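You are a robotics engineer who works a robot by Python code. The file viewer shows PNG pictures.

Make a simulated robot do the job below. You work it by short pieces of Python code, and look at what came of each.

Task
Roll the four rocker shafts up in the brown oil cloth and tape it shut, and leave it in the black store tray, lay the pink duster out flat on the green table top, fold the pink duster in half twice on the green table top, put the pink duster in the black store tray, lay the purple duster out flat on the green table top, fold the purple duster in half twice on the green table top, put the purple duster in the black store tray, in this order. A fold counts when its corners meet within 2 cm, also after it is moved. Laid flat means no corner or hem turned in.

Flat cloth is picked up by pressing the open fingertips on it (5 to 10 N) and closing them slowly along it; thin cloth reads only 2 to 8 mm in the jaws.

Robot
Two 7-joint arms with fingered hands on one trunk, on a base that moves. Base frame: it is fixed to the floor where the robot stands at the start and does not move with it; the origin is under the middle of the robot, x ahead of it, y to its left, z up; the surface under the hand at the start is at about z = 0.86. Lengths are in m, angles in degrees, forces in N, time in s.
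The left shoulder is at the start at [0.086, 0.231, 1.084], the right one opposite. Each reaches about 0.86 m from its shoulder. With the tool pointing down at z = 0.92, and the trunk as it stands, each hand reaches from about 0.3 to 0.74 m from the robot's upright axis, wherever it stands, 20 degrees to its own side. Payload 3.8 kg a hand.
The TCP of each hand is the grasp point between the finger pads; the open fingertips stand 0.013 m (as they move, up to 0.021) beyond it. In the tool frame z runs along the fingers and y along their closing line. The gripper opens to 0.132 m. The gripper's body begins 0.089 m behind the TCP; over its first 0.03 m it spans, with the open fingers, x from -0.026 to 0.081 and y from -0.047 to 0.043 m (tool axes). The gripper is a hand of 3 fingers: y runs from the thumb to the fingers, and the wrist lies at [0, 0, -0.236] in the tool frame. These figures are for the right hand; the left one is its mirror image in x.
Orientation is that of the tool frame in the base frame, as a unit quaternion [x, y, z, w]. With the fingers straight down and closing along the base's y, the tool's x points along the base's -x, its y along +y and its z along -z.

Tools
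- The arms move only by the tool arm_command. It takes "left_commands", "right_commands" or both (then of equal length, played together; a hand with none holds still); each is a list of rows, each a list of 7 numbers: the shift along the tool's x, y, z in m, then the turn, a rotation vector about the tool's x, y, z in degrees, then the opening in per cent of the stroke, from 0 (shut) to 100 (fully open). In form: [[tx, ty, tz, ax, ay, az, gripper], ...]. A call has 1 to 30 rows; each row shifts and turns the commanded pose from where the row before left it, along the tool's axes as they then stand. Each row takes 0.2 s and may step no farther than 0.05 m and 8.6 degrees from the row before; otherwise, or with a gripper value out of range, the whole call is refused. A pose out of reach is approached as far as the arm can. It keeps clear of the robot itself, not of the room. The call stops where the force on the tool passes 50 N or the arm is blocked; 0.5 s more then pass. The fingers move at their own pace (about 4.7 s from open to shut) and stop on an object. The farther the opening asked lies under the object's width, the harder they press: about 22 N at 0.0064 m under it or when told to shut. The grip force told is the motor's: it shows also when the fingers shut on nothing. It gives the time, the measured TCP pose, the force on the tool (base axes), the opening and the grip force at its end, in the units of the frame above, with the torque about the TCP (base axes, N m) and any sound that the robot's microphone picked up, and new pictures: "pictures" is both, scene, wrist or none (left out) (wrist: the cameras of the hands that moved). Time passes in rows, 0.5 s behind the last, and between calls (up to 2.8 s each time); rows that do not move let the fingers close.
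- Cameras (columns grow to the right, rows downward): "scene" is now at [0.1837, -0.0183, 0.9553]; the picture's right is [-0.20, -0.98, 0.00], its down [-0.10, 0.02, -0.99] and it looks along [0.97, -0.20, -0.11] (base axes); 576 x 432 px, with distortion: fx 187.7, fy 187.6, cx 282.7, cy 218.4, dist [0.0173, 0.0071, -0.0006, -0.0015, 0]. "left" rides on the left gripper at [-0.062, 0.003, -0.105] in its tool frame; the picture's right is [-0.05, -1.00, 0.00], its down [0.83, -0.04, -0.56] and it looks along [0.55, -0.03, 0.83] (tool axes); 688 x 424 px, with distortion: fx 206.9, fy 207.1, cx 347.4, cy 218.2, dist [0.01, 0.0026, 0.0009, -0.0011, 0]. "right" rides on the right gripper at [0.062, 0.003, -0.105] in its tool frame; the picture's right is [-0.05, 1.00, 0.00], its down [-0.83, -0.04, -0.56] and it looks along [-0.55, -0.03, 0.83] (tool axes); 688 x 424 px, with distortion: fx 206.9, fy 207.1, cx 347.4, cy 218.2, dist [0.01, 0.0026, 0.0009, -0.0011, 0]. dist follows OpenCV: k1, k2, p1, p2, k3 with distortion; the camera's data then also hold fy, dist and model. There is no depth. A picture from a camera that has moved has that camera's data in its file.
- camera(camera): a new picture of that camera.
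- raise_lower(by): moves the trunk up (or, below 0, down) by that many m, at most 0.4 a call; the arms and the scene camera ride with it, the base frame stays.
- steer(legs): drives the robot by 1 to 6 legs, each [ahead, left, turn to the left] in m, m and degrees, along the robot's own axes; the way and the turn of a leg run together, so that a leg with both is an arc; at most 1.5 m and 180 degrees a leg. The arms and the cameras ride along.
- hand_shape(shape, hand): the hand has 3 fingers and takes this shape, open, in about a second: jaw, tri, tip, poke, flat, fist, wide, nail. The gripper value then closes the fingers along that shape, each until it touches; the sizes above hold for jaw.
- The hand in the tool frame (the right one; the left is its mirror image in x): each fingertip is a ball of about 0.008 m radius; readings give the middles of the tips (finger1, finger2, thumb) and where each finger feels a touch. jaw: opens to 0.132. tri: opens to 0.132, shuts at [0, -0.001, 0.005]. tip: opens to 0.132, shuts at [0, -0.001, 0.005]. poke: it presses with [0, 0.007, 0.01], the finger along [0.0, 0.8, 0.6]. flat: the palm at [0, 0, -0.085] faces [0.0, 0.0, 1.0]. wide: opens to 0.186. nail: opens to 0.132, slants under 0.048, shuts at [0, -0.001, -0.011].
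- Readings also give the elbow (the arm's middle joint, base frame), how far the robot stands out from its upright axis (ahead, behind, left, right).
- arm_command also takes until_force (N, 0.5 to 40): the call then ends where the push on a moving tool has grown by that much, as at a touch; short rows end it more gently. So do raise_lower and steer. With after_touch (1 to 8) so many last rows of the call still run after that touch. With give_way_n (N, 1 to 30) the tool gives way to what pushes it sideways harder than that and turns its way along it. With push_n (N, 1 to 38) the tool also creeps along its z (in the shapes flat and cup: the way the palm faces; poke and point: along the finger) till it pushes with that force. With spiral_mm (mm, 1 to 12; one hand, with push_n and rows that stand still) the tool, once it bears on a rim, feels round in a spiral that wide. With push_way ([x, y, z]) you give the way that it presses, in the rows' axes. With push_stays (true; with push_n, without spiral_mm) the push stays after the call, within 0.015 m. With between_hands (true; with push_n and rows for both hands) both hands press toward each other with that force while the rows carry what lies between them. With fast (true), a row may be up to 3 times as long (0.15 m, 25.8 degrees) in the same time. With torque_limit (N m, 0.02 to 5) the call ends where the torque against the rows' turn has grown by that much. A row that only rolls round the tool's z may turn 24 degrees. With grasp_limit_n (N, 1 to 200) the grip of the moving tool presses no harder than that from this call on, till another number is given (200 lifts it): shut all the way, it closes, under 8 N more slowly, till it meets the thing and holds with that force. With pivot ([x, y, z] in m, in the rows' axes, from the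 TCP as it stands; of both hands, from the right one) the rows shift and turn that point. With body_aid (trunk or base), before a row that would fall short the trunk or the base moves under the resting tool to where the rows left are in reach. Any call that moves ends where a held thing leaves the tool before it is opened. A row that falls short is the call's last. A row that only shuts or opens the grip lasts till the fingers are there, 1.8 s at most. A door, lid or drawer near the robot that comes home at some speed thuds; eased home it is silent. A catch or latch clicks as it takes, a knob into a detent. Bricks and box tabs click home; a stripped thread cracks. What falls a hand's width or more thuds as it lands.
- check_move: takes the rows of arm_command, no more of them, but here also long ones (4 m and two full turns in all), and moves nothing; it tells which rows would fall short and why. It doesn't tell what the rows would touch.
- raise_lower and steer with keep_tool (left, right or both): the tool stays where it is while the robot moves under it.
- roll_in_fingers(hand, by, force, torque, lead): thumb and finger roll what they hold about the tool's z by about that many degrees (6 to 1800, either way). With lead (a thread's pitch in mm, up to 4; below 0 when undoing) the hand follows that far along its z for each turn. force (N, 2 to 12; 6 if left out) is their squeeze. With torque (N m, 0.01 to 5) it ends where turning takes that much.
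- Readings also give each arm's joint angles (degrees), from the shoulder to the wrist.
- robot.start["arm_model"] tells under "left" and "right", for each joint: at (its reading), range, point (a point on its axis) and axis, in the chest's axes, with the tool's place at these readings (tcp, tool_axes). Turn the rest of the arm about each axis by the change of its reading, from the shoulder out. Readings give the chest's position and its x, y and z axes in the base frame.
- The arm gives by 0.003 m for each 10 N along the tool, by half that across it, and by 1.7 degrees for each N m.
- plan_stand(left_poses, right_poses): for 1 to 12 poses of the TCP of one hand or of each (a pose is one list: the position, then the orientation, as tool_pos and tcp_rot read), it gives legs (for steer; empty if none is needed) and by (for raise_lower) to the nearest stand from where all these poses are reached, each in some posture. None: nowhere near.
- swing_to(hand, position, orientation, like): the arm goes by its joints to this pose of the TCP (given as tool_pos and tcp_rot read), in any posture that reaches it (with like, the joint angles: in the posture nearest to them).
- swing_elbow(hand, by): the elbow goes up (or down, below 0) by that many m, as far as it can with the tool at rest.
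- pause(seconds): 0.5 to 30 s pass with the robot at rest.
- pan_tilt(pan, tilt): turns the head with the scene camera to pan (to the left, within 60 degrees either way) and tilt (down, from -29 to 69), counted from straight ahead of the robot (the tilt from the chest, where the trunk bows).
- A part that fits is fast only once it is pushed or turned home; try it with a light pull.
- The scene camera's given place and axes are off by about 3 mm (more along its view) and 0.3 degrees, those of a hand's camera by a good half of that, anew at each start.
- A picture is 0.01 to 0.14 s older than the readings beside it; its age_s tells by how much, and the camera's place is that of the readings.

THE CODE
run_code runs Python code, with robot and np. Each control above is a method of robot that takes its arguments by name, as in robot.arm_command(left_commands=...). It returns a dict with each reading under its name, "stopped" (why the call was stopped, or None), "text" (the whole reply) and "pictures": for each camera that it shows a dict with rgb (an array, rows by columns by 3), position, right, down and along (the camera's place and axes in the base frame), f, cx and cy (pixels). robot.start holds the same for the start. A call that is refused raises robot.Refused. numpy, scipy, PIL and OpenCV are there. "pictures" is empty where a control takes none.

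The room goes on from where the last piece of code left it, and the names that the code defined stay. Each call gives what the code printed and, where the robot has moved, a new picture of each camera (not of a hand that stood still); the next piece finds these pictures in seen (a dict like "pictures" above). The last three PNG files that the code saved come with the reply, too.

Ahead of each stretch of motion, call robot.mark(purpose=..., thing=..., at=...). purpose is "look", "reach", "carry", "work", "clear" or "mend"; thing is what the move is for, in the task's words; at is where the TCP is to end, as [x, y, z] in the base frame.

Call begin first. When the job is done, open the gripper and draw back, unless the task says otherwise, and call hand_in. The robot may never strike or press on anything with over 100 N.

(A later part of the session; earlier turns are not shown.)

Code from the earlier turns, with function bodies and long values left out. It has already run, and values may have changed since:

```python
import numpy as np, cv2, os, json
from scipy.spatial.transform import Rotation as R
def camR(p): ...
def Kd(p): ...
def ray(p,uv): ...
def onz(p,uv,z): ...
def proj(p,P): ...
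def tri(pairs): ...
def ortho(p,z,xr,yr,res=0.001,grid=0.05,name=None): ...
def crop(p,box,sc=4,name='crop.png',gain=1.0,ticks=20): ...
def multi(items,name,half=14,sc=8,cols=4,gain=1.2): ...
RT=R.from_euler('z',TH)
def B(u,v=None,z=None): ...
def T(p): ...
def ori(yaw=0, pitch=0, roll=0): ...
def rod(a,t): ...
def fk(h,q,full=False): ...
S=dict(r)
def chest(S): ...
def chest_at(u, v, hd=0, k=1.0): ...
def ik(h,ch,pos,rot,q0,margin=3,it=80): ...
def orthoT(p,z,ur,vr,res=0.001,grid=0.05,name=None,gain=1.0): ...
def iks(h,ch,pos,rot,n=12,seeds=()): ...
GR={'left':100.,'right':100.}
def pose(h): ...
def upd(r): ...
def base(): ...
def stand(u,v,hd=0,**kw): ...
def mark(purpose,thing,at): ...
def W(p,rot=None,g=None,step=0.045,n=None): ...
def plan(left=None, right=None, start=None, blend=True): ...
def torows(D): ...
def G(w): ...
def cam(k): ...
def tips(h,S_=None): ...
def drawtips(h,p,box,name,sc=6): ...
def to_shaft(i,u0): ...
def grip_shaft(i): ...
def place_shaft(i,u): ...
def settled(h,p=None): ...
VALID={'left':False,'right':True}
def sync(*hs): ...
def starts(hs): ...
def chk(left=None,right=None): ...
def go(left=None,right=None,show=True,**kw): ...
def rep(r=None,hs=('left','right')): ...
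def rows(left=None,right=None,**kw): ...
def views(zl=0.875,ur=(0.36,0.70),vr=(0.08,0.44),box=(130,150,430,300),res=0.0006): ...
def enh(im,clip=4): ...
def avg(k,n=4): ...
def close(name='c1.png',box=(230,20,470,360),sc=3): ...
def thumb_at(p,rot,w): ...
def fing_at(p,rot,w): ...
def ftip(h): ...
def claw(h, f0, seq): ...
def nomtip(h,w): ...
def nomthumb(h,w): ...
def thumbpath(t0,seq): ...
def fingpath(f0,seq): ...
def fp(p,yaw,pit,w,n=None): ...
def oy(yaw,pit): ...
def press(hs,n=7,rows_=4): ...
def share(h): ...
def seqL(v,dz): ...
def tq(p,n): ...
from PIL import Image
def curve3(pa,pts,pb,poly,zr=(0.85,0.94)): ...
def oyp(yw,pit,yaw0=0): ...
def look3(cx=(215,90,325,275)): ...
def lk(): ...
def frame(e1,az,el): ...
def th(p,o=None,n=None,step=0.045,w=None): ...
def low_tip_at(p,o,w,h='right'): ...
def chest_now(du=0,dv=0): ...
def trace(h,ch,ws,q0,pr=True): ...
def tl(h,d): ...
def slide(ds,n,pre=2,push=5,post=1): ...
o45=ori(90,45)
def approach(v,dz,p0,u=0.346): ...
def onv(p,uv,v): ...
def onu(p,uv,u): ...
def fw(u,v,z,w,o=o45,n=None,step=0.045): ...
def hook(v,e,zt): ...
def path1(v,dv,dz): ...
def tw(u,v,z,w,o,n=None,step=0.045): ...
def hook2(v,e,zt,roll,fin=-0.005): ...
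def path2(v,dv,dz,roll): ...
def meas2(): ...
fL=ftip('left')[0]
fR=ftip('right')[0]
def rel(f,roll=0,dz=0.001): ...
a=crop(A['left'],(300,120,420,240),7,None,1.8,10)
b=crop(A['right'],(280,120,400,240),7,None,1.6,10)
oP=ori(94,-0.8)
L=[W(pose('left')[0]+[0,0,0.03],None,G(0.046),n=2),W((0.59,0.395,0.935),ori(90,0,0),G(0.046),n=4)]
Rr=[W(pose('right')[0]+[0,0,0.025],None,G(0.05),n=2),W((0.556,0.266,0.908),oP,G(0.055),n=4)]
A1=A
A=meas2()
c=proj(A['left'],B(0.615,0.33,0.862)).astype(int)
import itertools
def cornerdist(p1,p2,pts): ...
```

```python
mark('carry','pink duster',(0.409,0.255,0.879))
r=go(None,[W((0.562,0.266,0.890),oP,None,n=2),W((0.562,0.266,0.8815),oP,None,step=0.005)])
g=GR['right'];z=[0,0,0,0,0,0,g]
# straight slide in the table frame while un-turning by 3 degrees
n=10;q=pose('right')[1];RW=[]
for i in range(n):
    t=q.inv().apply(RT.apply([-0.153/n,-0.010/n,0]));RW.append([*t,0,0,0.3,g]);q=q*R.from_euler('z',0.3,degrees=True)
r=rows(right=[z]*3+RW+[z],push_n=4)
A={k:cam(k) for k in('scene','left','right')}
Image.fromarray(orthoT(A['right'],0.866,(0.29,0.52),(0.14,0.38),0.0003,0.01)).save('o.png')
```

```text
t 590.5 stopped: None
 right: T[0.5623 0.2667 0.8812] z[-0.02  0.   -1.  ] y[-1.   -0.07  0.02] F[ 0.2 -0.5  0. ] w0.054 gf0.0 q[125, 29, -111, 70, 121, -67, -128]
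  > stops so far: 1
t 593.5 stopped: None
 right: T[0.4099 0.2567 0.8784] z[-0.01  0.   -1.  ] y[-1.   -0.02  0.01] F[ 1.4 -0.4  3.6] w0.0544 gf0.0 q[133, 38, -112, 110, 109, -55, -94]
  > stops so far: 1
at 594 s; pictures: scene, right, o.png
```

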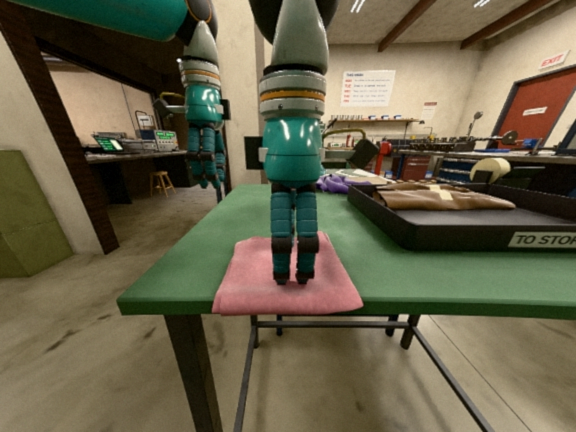

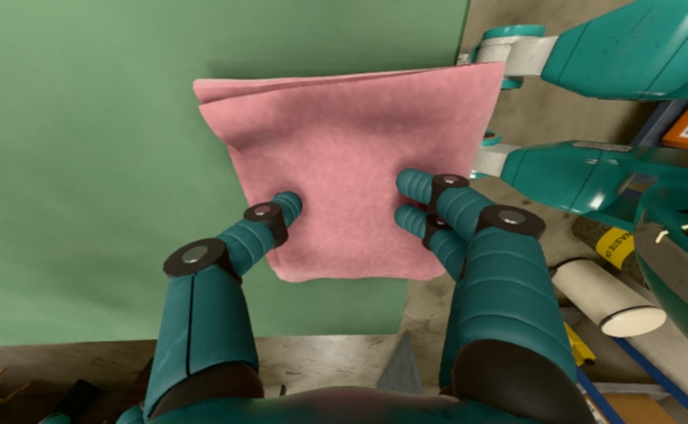

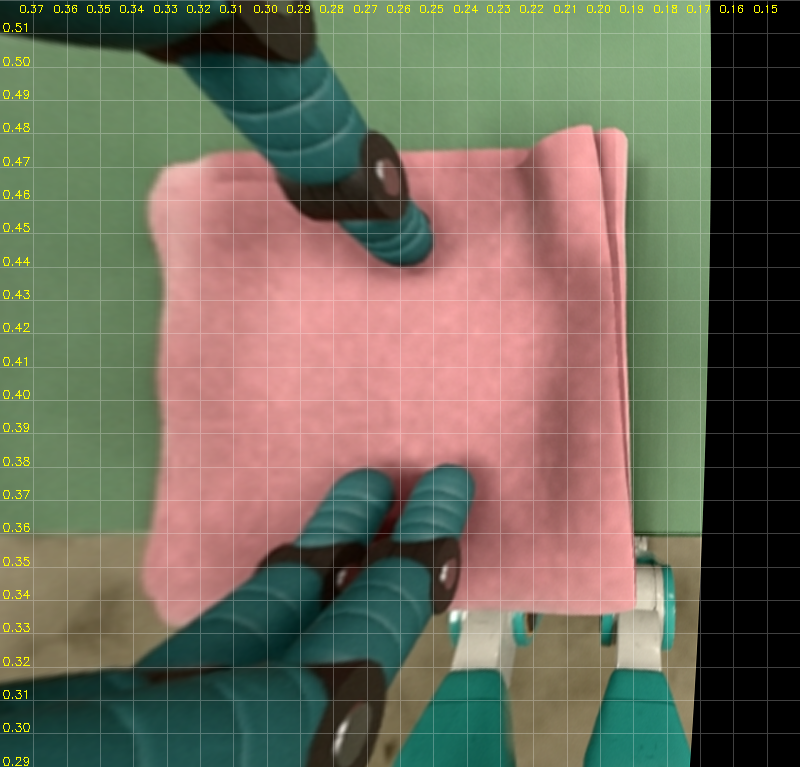

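```python
sync('right')
mark('reach','pink duster',(0.36,0.255,0.88))
r=go(None,[W(pose('right')[0]+[0,0,0.03],ori(90,5),G(0.066),n=2)])
r=stand(-0.112,0.264,keep_tool='right');VALID['left']=VALID['right']=False;sync()
e,zt,v=0.3595,0.8605,0.255
Rr=[fw(e-0.042,v,zt+0.018,0.07,ori(90,28),n=4),fw(e-0.044,v,zt-0.015,0.07,o45,n=3),fw(e-0.026,v,zt-0.033,0.07,o45,n=2),fw(e-0.0105,v,zt-0.028,0.06,o45,n=2)]
if chk(None,Rr): r=go(None,Rr)
A={k:avg(k,2) for k in('scene','left','right')}
b=crop(A['right'],(255,60,455,300),4,'c1.png',1.6,10)
c=proj(A['left'],B(0.467,0.32,0.858)).astype(int);print(c)
crop(A['left'],(c[0]-40,c[1]-35,c[0]+40,c[1]+35),10,'c2.png',1.4,10);
```

```text
t 594.4 stopped: None
 right: T[0.4092 0.256  0.9067] z[ 0.08 -0.01 -1.  ] y[-1.    0.01 -0.08] F[ 0.4 -0.9  0. ] w0.0655 gf0.1 q[138, 39, -111, 114, 106, -55, -87]
  > stops so far: 1
base (array([-0.1105,  0.2624]), np.float64(-0.2))
11 ['every row is in reach']
t 600.0 stopped: None
 right: T[0.3726 0.255  0.8623] z[ 0.71  0.   -0.71] y[-0.71 -0.   -0.71] F[ 0.2 -0.7  0.1] w0.0573 gf0.0 q[137, 24, -126, 121, 48, -65, -35]
  > stops so far: 1
[344 228]
at 600 s; pictures: scene, right, left, c1.png, c2.png
```

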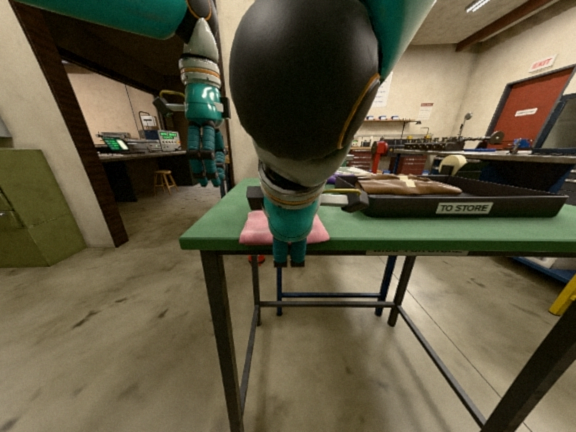

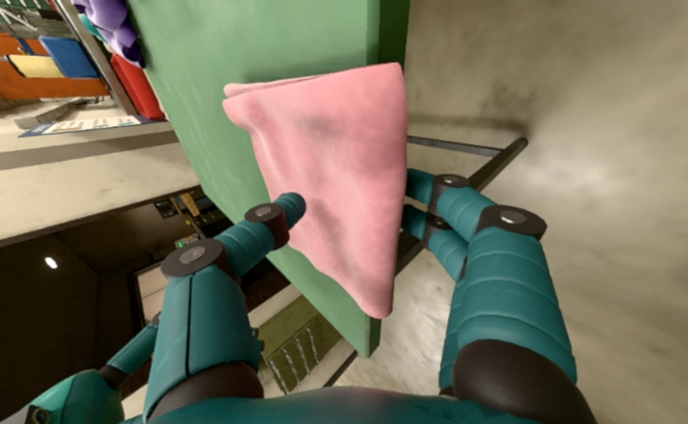

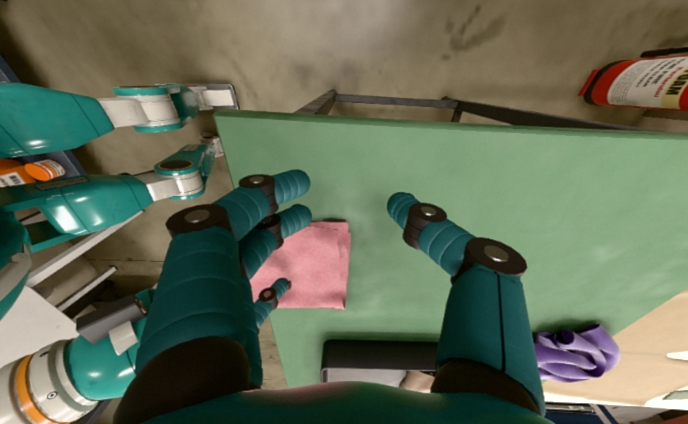

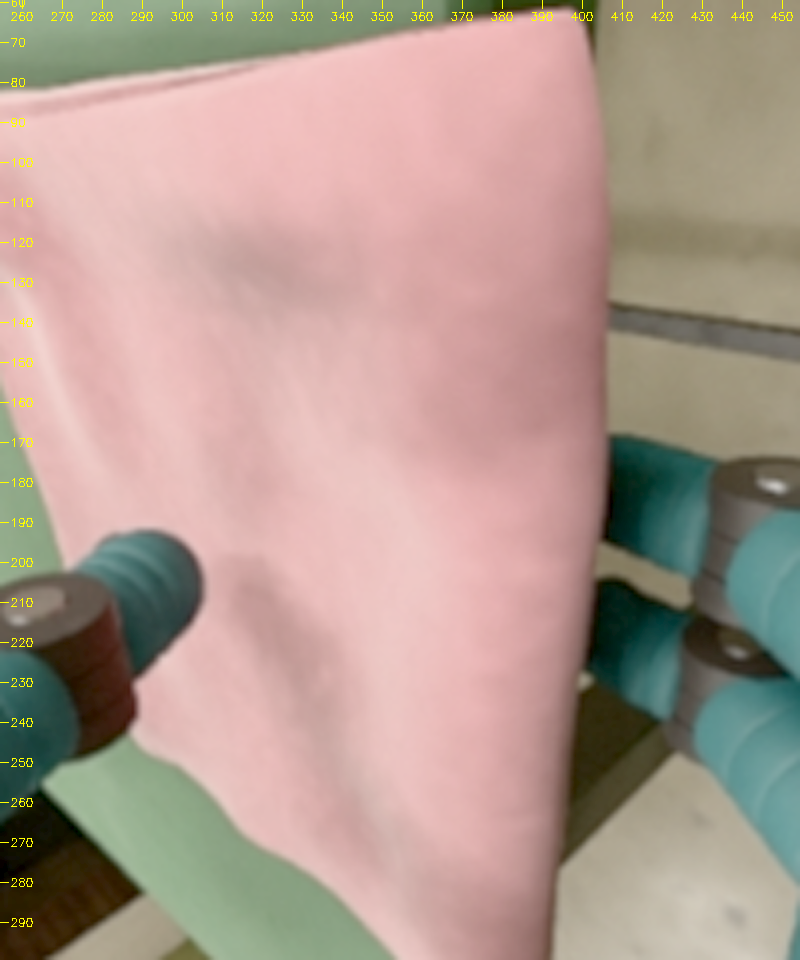

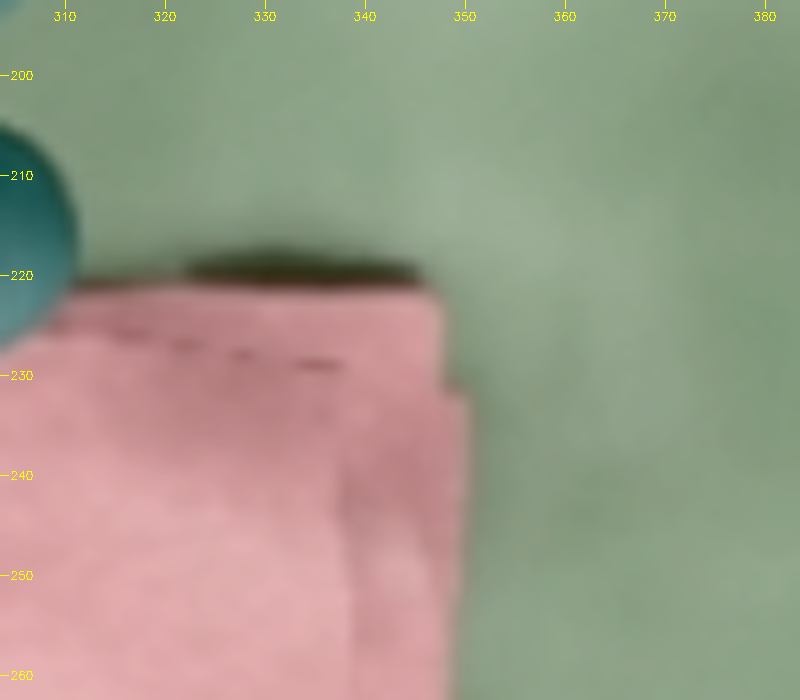

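```python
Rr=[fw(e-0.0105,v,zt-0.004,0.036,o45,n=5),fw(e-0.005,v,zt+0.009,0.010,o45,n=5),W(None,None,0,n=4)]
mark('reach','pink duster',Rr[1]['p'])
r=go(None,Rr,grasp_limit_n=9)
A={k:avg(k,2) for k in('scene','left','right')}
b=crop(A['right'],(195,40,455,340),3,'c1.png',1.6,10)
crop(A['left'],(250,200,390,320),7,'c2.png',1.4,10);print(T(tips('right')).round(4))
```

```text
t 603.6 stopped: None
 right: T[0.3607 0.2548 0.8817] z[ 0.71  0.   -0.71] y[-0.71 -0.   -0.71] F[ 0.3 -0.9  0. ] w0.0056 gf8.9 q[140, 25, -124, 124, 50, -66, -35]
  > stops so far: 1
[[0.3586 0.2431 0.8722]
 [0.3571 0.2671 0.8724]
 [0.3688 0.255  0.885 ]]
at 604 s; pictures: scene, right, c1.png, c2.png
```

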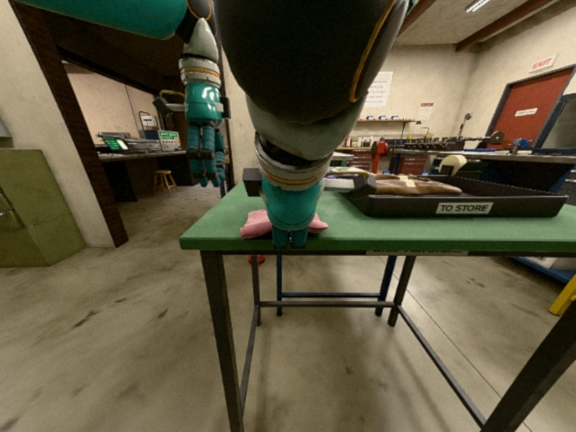

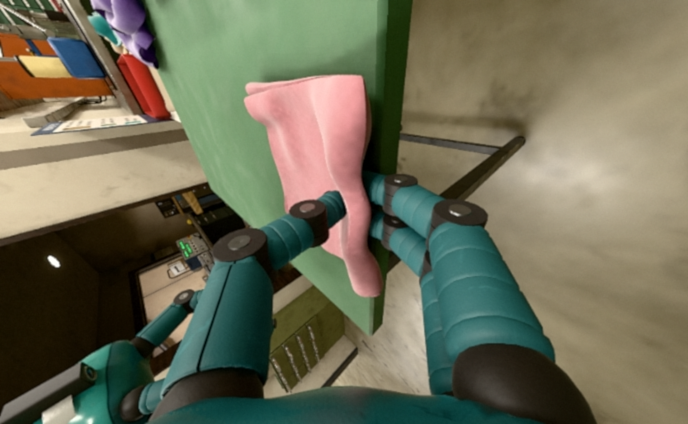

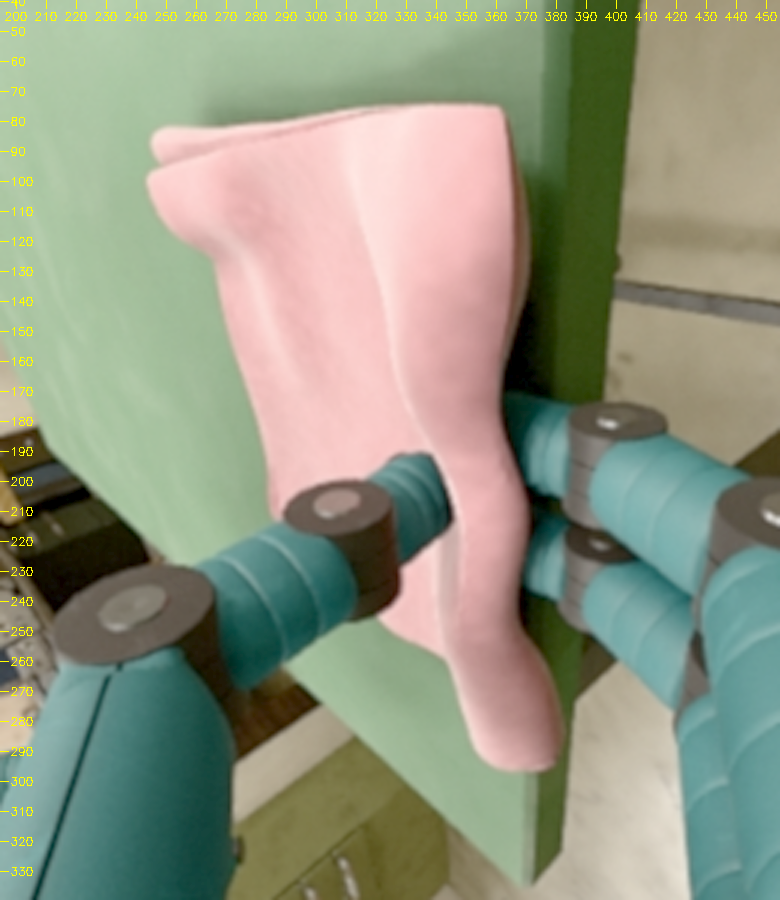

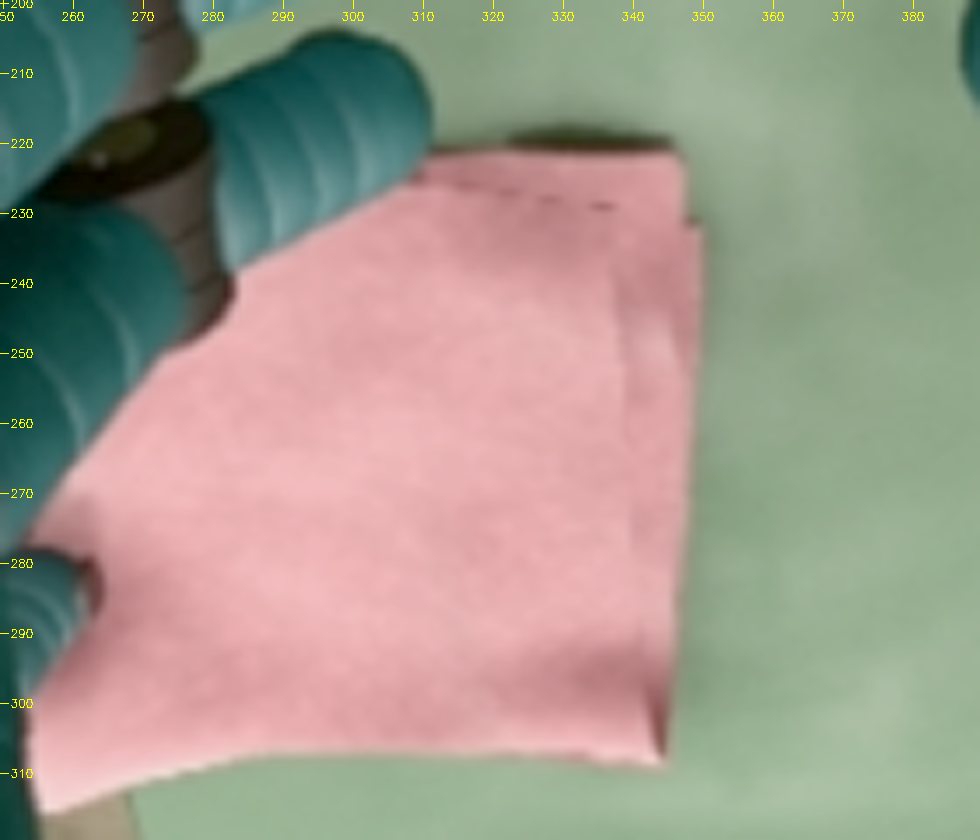

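```python
mark('carry','pink duster',(0.528,0.015,1.045))
Rr=[W((0.372,0.255,0.925),ori(90,45),0,n=3),W((0.405,0.252,0.99),ori(90,45),0,n=4),W((0.42,0.235,1.04),oy(10,48),0,n=3),W((0.40,0.077,1.05),oy(90,55),0,n=11)]
if chk(None,Rr):
    r=go(None,Rr)
A={k:cam(k) for k in('scene','left','right')}
crop(A['scene'],(250,20,530,240),4,'c3.png',1.4,20);
```

```text
21 ['right hand would fall short: row 16, 17, 18, 19, 20, 21 (row 16: joint 7 at its end (1 is at the shoulder); short by 0.004 m and 2.0 degrees; another posture of the arm reaches the last pose; with body_aid the robot looks for a place from which the rows are in reach)']
at 604 s; pictures: scene, c3.png
```

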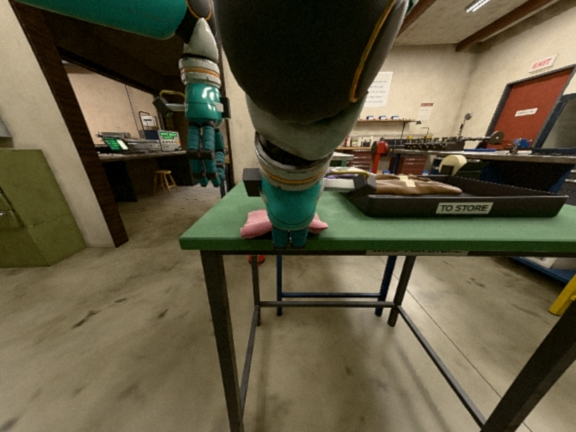

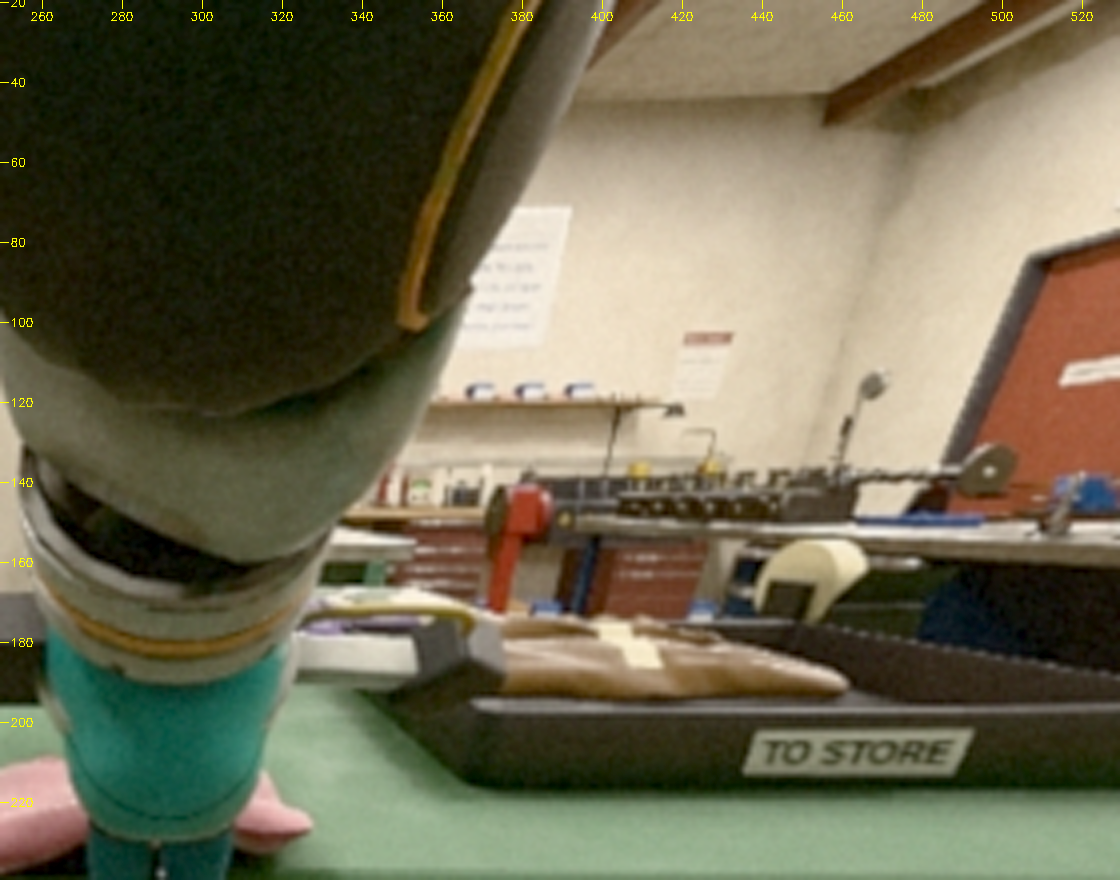

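```python
ch=chest_now(0.12,-0.08)
ws=[((0.528,0.1,1.05),oy(-45,52)),((0.528,-0.205,1.045),oy(-90,55)),((0.528,-0.2,0.98),oy(-90,55)),((0.528,-0.125,0.89),oy(-90,40)),((0.528,-0.09,0.89),oy(-90,40))]
print(trace('right',ch,ws,S['right_joint angles']))
Rr=[W((0.372,0.255,0.925),ori(90,45),0,n=3),W((0.405,0.250,0.99),ori(90,45),0,n=4),W((0.425,0.225,1.04),oy(-10,48),0,n=3),W((0.41,-0.125,1.05),oy(-90,55),0,n=11)]
print(chk(None,Rr))
# tray edges from the scene picture
p=A['scene']
for uv in[(367,196),(563,197)]: print(T(onz(p,uv,0.905)).round(3))
```

```text
right [0.528 0.1   1.05 ] [ 154.   28. -120.  103.   94.  -85.  -43.] 0.0 [0.31 0.   1.36]
   right [ 0.528 -0.205  1.045] [ 149.   52. -142.   96.   96.  -93.  -40.] 0.0001 [ 0.31 -0.14  1.34]
   right [ 0.528 -0.2    0.98 ] [ 141.   49. -142.   96.   94.  -88.  -33.] 0.0 [ 0.34 -0.13  1.31]
   right [ 0.528 -0.125  0.89 ] [ 133.   46. -135.   94.   99.  -78.  -28.] 0.0 [ 0.36 -0.12  1.27]
   right [ 0.528 -0.09   0.89 ] [ 132.   41. -132.   92.  101.  -80.  -26.] 0.0001 [ 0.37 -0.1   1.27]
[0. 0. 0. 0. 0.]
21 ['every row is in reach']
True
[0.441 0.097 0.905]
[ 0.424 -0.237  0.905]
at 604 s; pictures: scene
```

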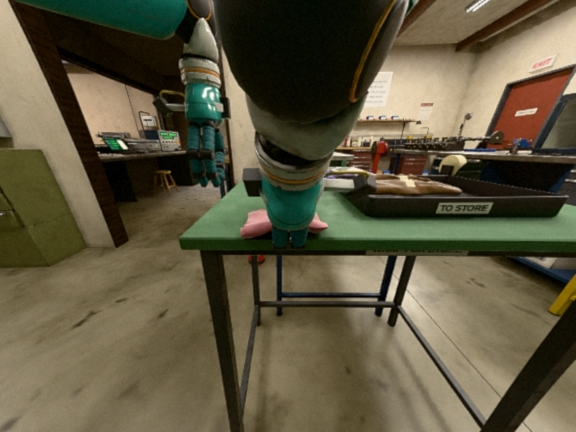

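```python
mark('carry','pink duster',(0.528,-0.195,1.055))
Rr=[W((0.372,0.255,0.925),ori(90,45),0,n=3),W((0.405,0.250,0.99),ori(90,45),0,n=4),W((0.425,0.225,1.045),oy(-10,48),0,n=3),W((0.41,-0.125,1.055),oy(-90,55),0,n=12)]
r=go(None,Rr)
if not r['stopped']:
    r=stand(0.008,0.192);VALID['left']=VALID['right']=False;rep(r)
A={k:cam(k) for k in('scene','left','right')}
crop(A['scene'],(336,20,576,280),4,'c3.png',1.4,20);
Image.fromarray(orthoT(A['right'],0.905,(0.40,0.74),(-0.32,0.12),0.0005,0.02,gain=1.5)).save('o.png')
```

```text
t 608.6 stopped: None
 right: T[ 0.4109 -0.1251  1.0546] z[-0.   -0.82 -0.57] y[-0.    0.57 -0.82] F[ 0.3 -0.4 -0.1] w0.0052 gf8.9 q[143, 57, -132, 95, 90, -100, -41]
  > stops so far: 1
base (array([0.008 , 0.1926]), np.float64(0.3))
t 611.0 stopped: None
 left: T[0.5833 0.3253 0.9349] z[-0. -0. -1.] y[-1. -0.  0.] F[ 0.4 -0.2  0. ] w0.0462 gf0.0 q[104, 48, -70, 76, -88, 93, 51]
 right: T[ 0.5301 -0.1932  1.0551] z[ 0.01 -0.82 -0.57] y[-0.    0.57 -0.82] F[ 0.5 -0.5  0. ] w0.0052 gf8.6 q[144, 57, -132, 95, 90, -100, -41]
  > stops so far: 1
at 614 s; pictures: scene, right, left, c3.png, o.png
```

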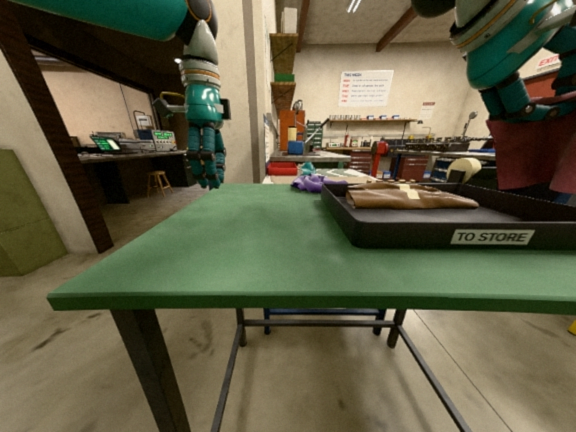

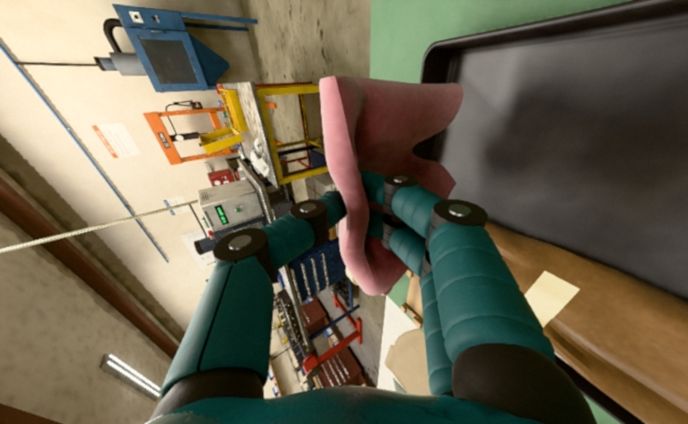

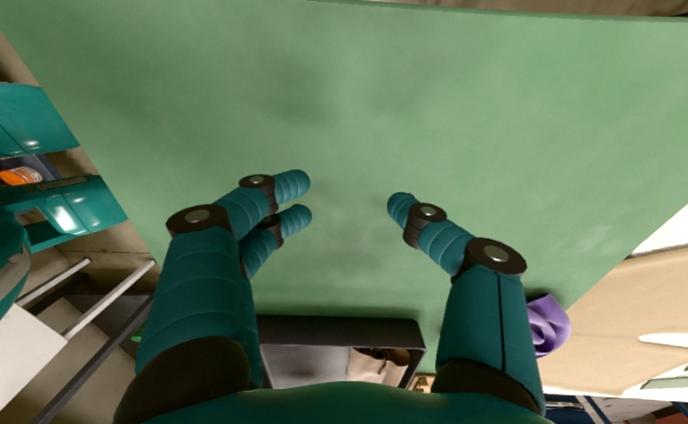

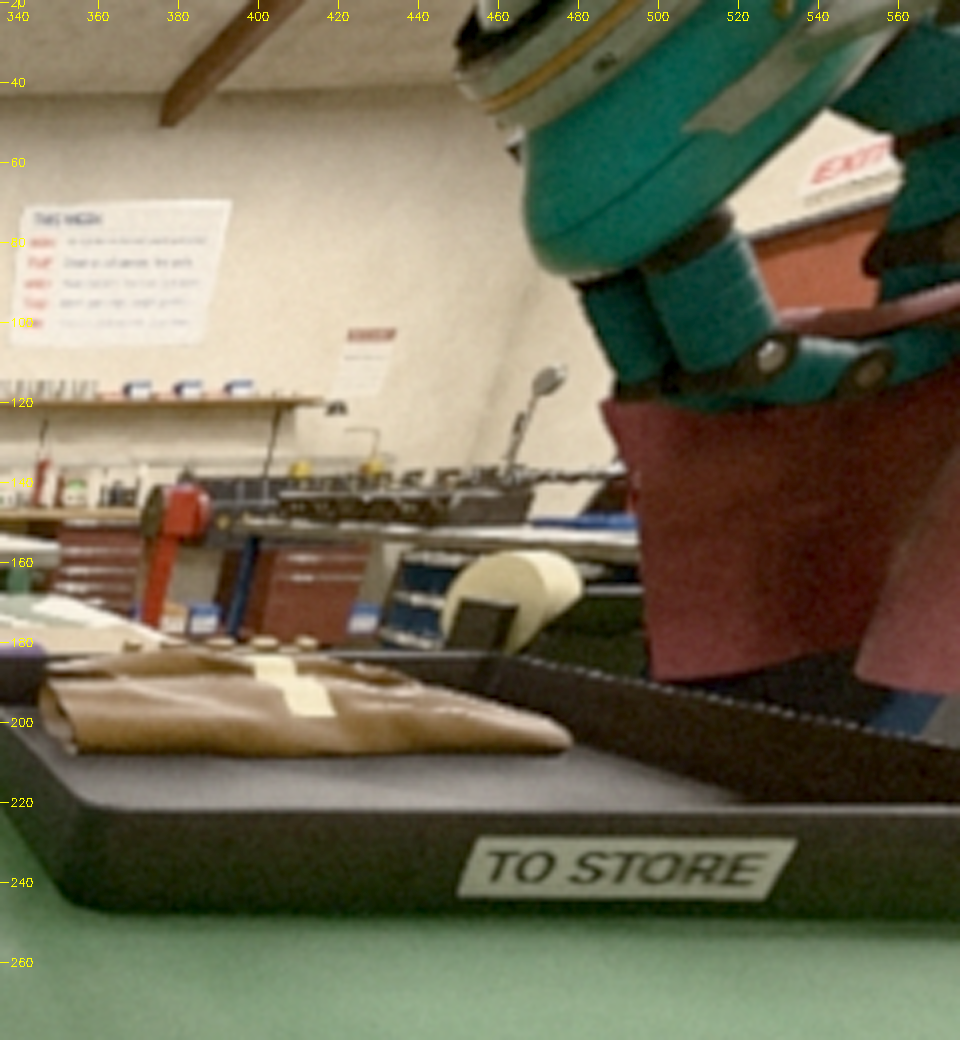

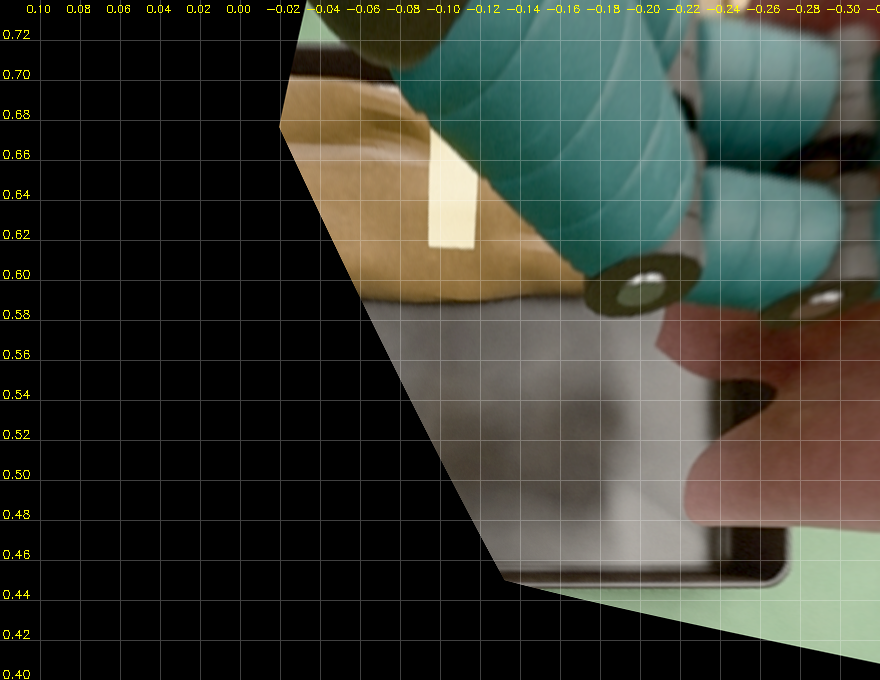

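```python
mark('look','pink duster',(0.53,-0.193,1.055))
r=upd(robot.pan_tilt(pan=-38,tilt=16))
A={k:avg(k,3) for k in('scene','left','right')}
a=crop(A['scene'],(230,120,430,300),5,'c3.png',1.7,10)
b=crop(A['right'],(300,50,520,310),4,'c1.png',1.7,10)
```

```text
at 616 s; pictures: scene, c3.png, c1.png
```

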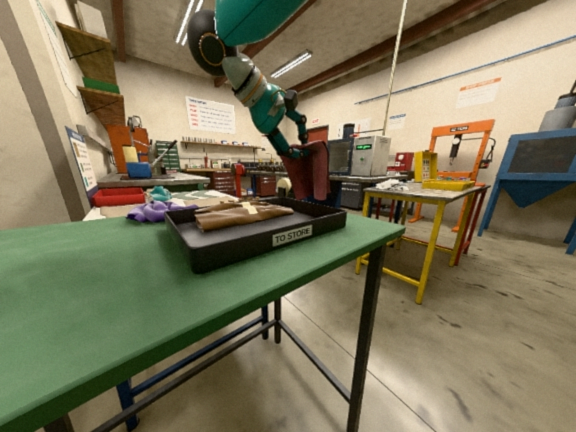

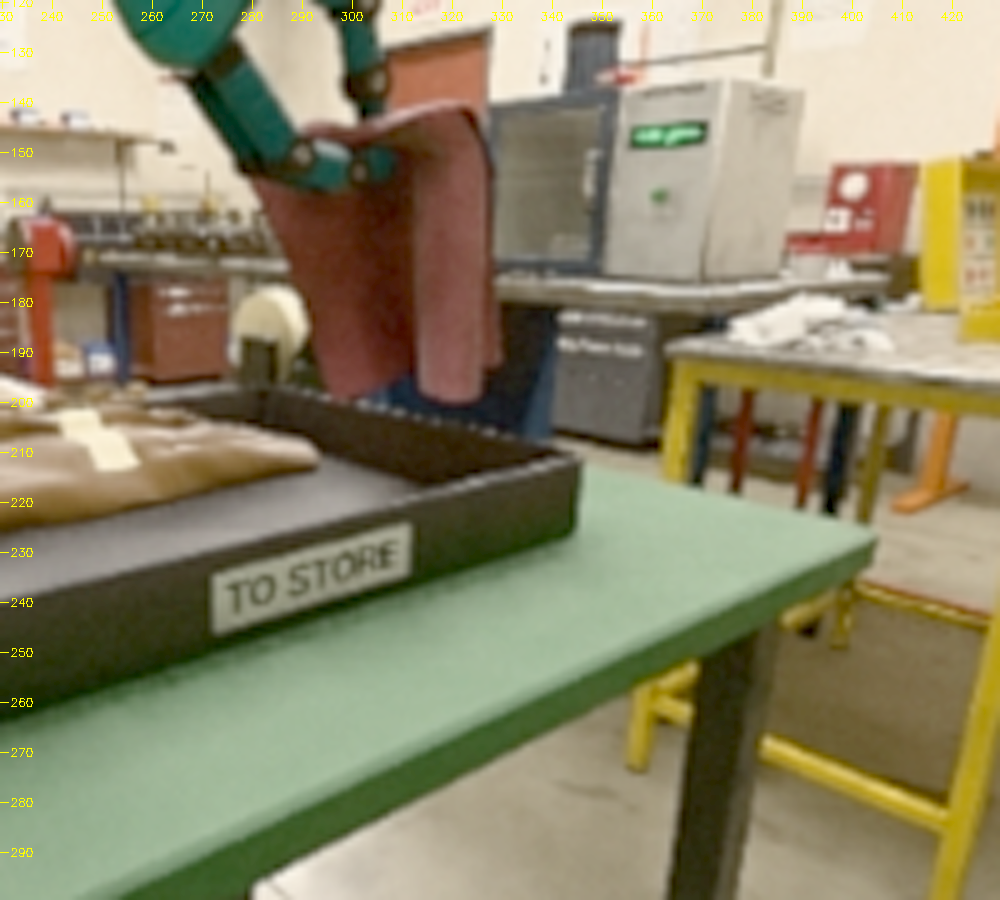

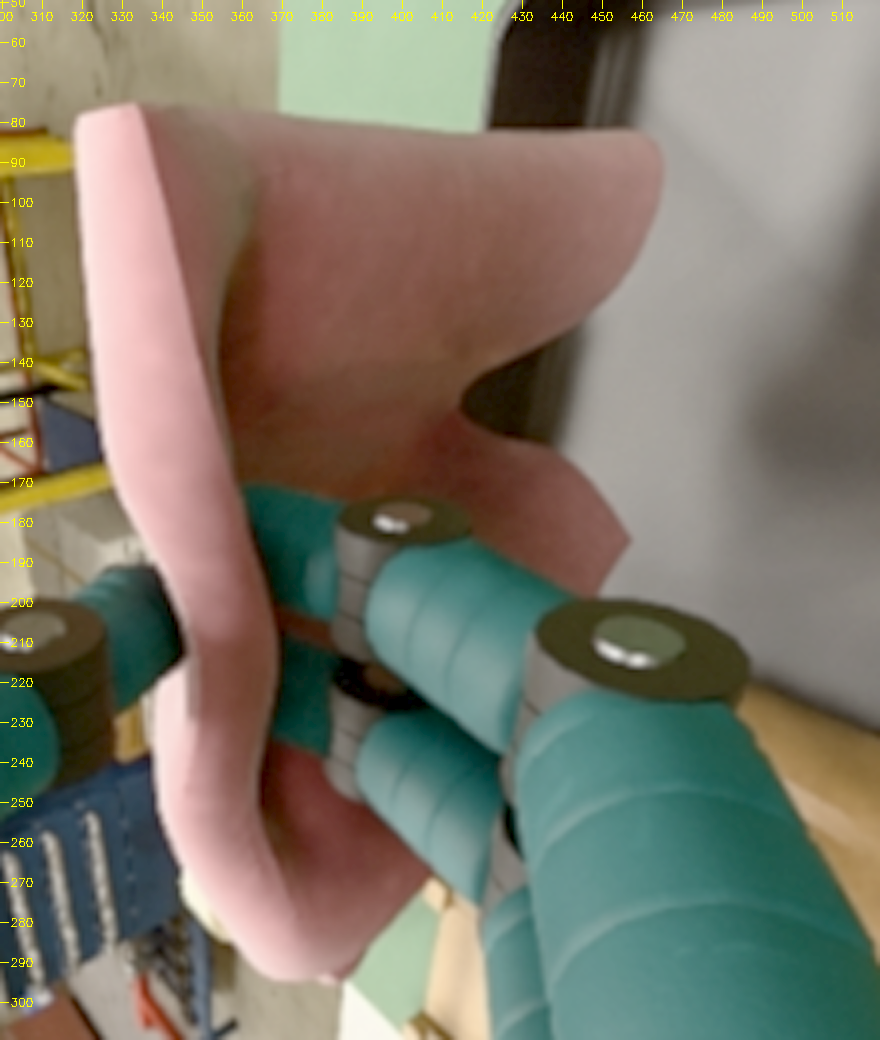

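```python
for a,b in[((457,185),(296,199)),((465,90),(320,200)),((416,150),(312,193)),((330,76),(324,141)),((378,295),(281,152))]:
    X,e_=tri([(A['right'],a),(A['scene'],b)]);print(T(X).round(3),e_)
sync()
mark('carry','pink duster',(0.528,-0.225,1.02))
Rr=[W((0.528,-0.222,1.025),oy(-90,22),0,n=6)]
if chk(None,Rr): r=go(None,Rr)
A={k:avg(k,3) for k in('scene','left','right')}
a=crop(A['scene'],(250,130,370,250),8,'c3.png',1.7,10)
b=crop(A['right'],(270,50,490,310),4,'c1.png',1.7,10)
```

```text
[ 0.559 -0.201  0.924] [0.0007, 0.0007]
[ 0.481 -0.21   0.931] [0.0, 0.0]
[ 0.532 -0.238  0.94 ] [0.0024, 0.0024]
[ 0.468 -0.195  1.06 ] [0.0011, 0.0011]
[ 0.596 -0.176  1.046] [0.0029, 0.0029]
6 ['every row is in reach']
t 617.9 stopped: None
 right: T[ 0.528  -0.2222  1.0252] z[-0.   -0.37 -0.93] y[-0.    0.93 -0.37] F[ 0.1 -0.7 -0.1] w0.0052 gf8.7 q[139, 78, -121, 91, 99, -89, -58]
  > stops so far: 1
at 619 s; pictures: scene, right, c3.png, c1.png
```

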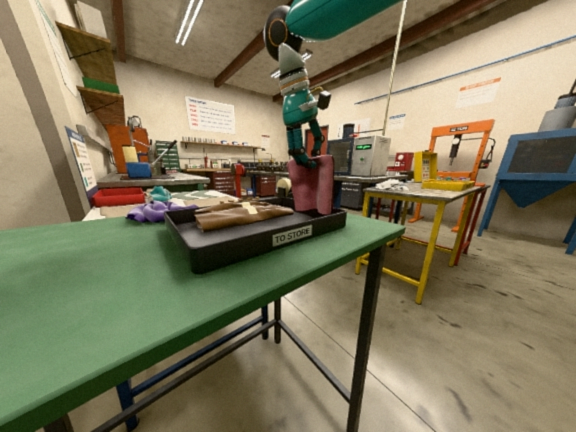

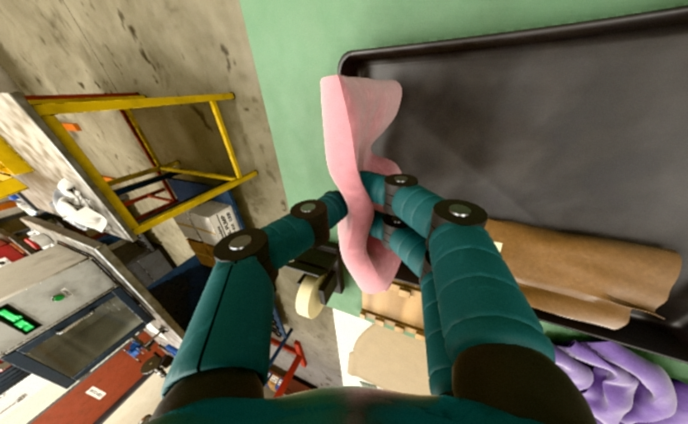

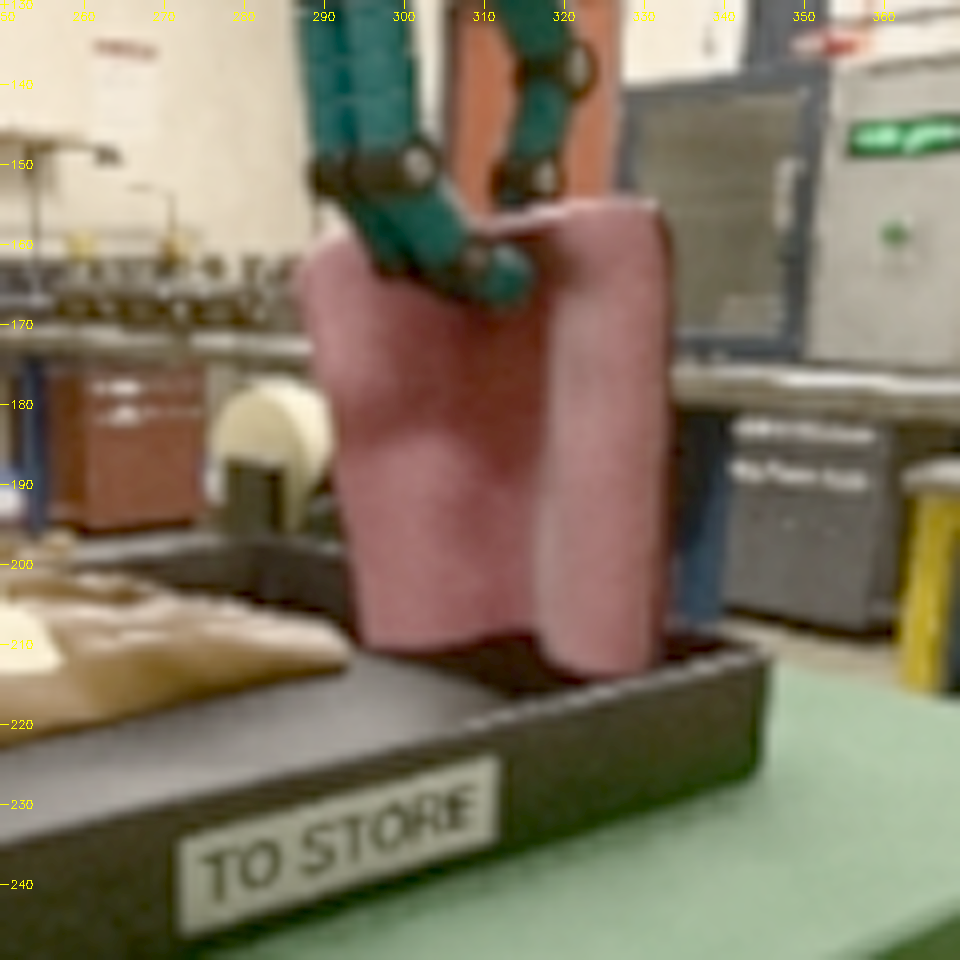

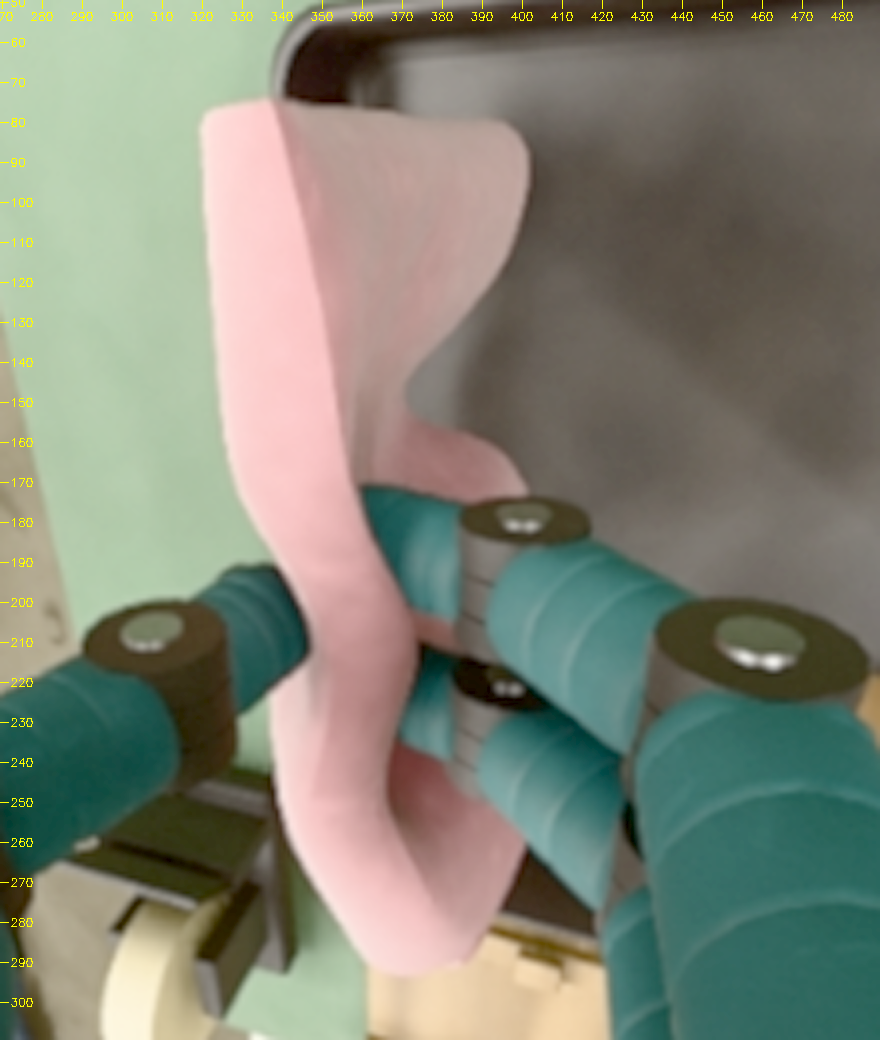

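```python
mark('carry','pink duster',(0.528,-0.106,0.898))
Rr=[W((0.528,-0.222,0.996),oy(-90,22),0,n=3),W((0.528,-0.195,0.988),oy(-90,26),0,n=3),W((0.528,-0.158,0.957),oy(-90,33),0,n=3),W((0.528,-0.124,0.918),oy(-90,40),0,n=3),W((0.528,-0.108,0.899),oy(-90,40),0,n=2)]
if chk(None,Rr): r=go(None,Rr)
A={k:avg(k,3) for k in('scene','left','right')}
a=crop(A['scene'],(220,160,370,260),7,'c3.png',1.7,10)
b=crop(A['right'],(200,50,440,310),4,'c1.png',1.7,10)
Image.fromarray(orthoT(A['right'],0.870,(0.42,0.66),(-0.30,-0.04),0.0003,0.01,gain=1.4)).save('o.png')
```

```text
14 ['every row is in reach']
t 621.8 stopped: None
 right: T[ 0.5283 -0.1083  0.8984] z[-0.   -0.64 -0.77] y[ 0.    0.77 -0.64] F[ 0.1 -0.7  0.1] w0.0052 gf8.8 q[126, 50, -123, 93, 93, -87, -28]
  > stops so far: 1
at 622 s; pictures: scene, right, c3.png, c1.png, o.png
```

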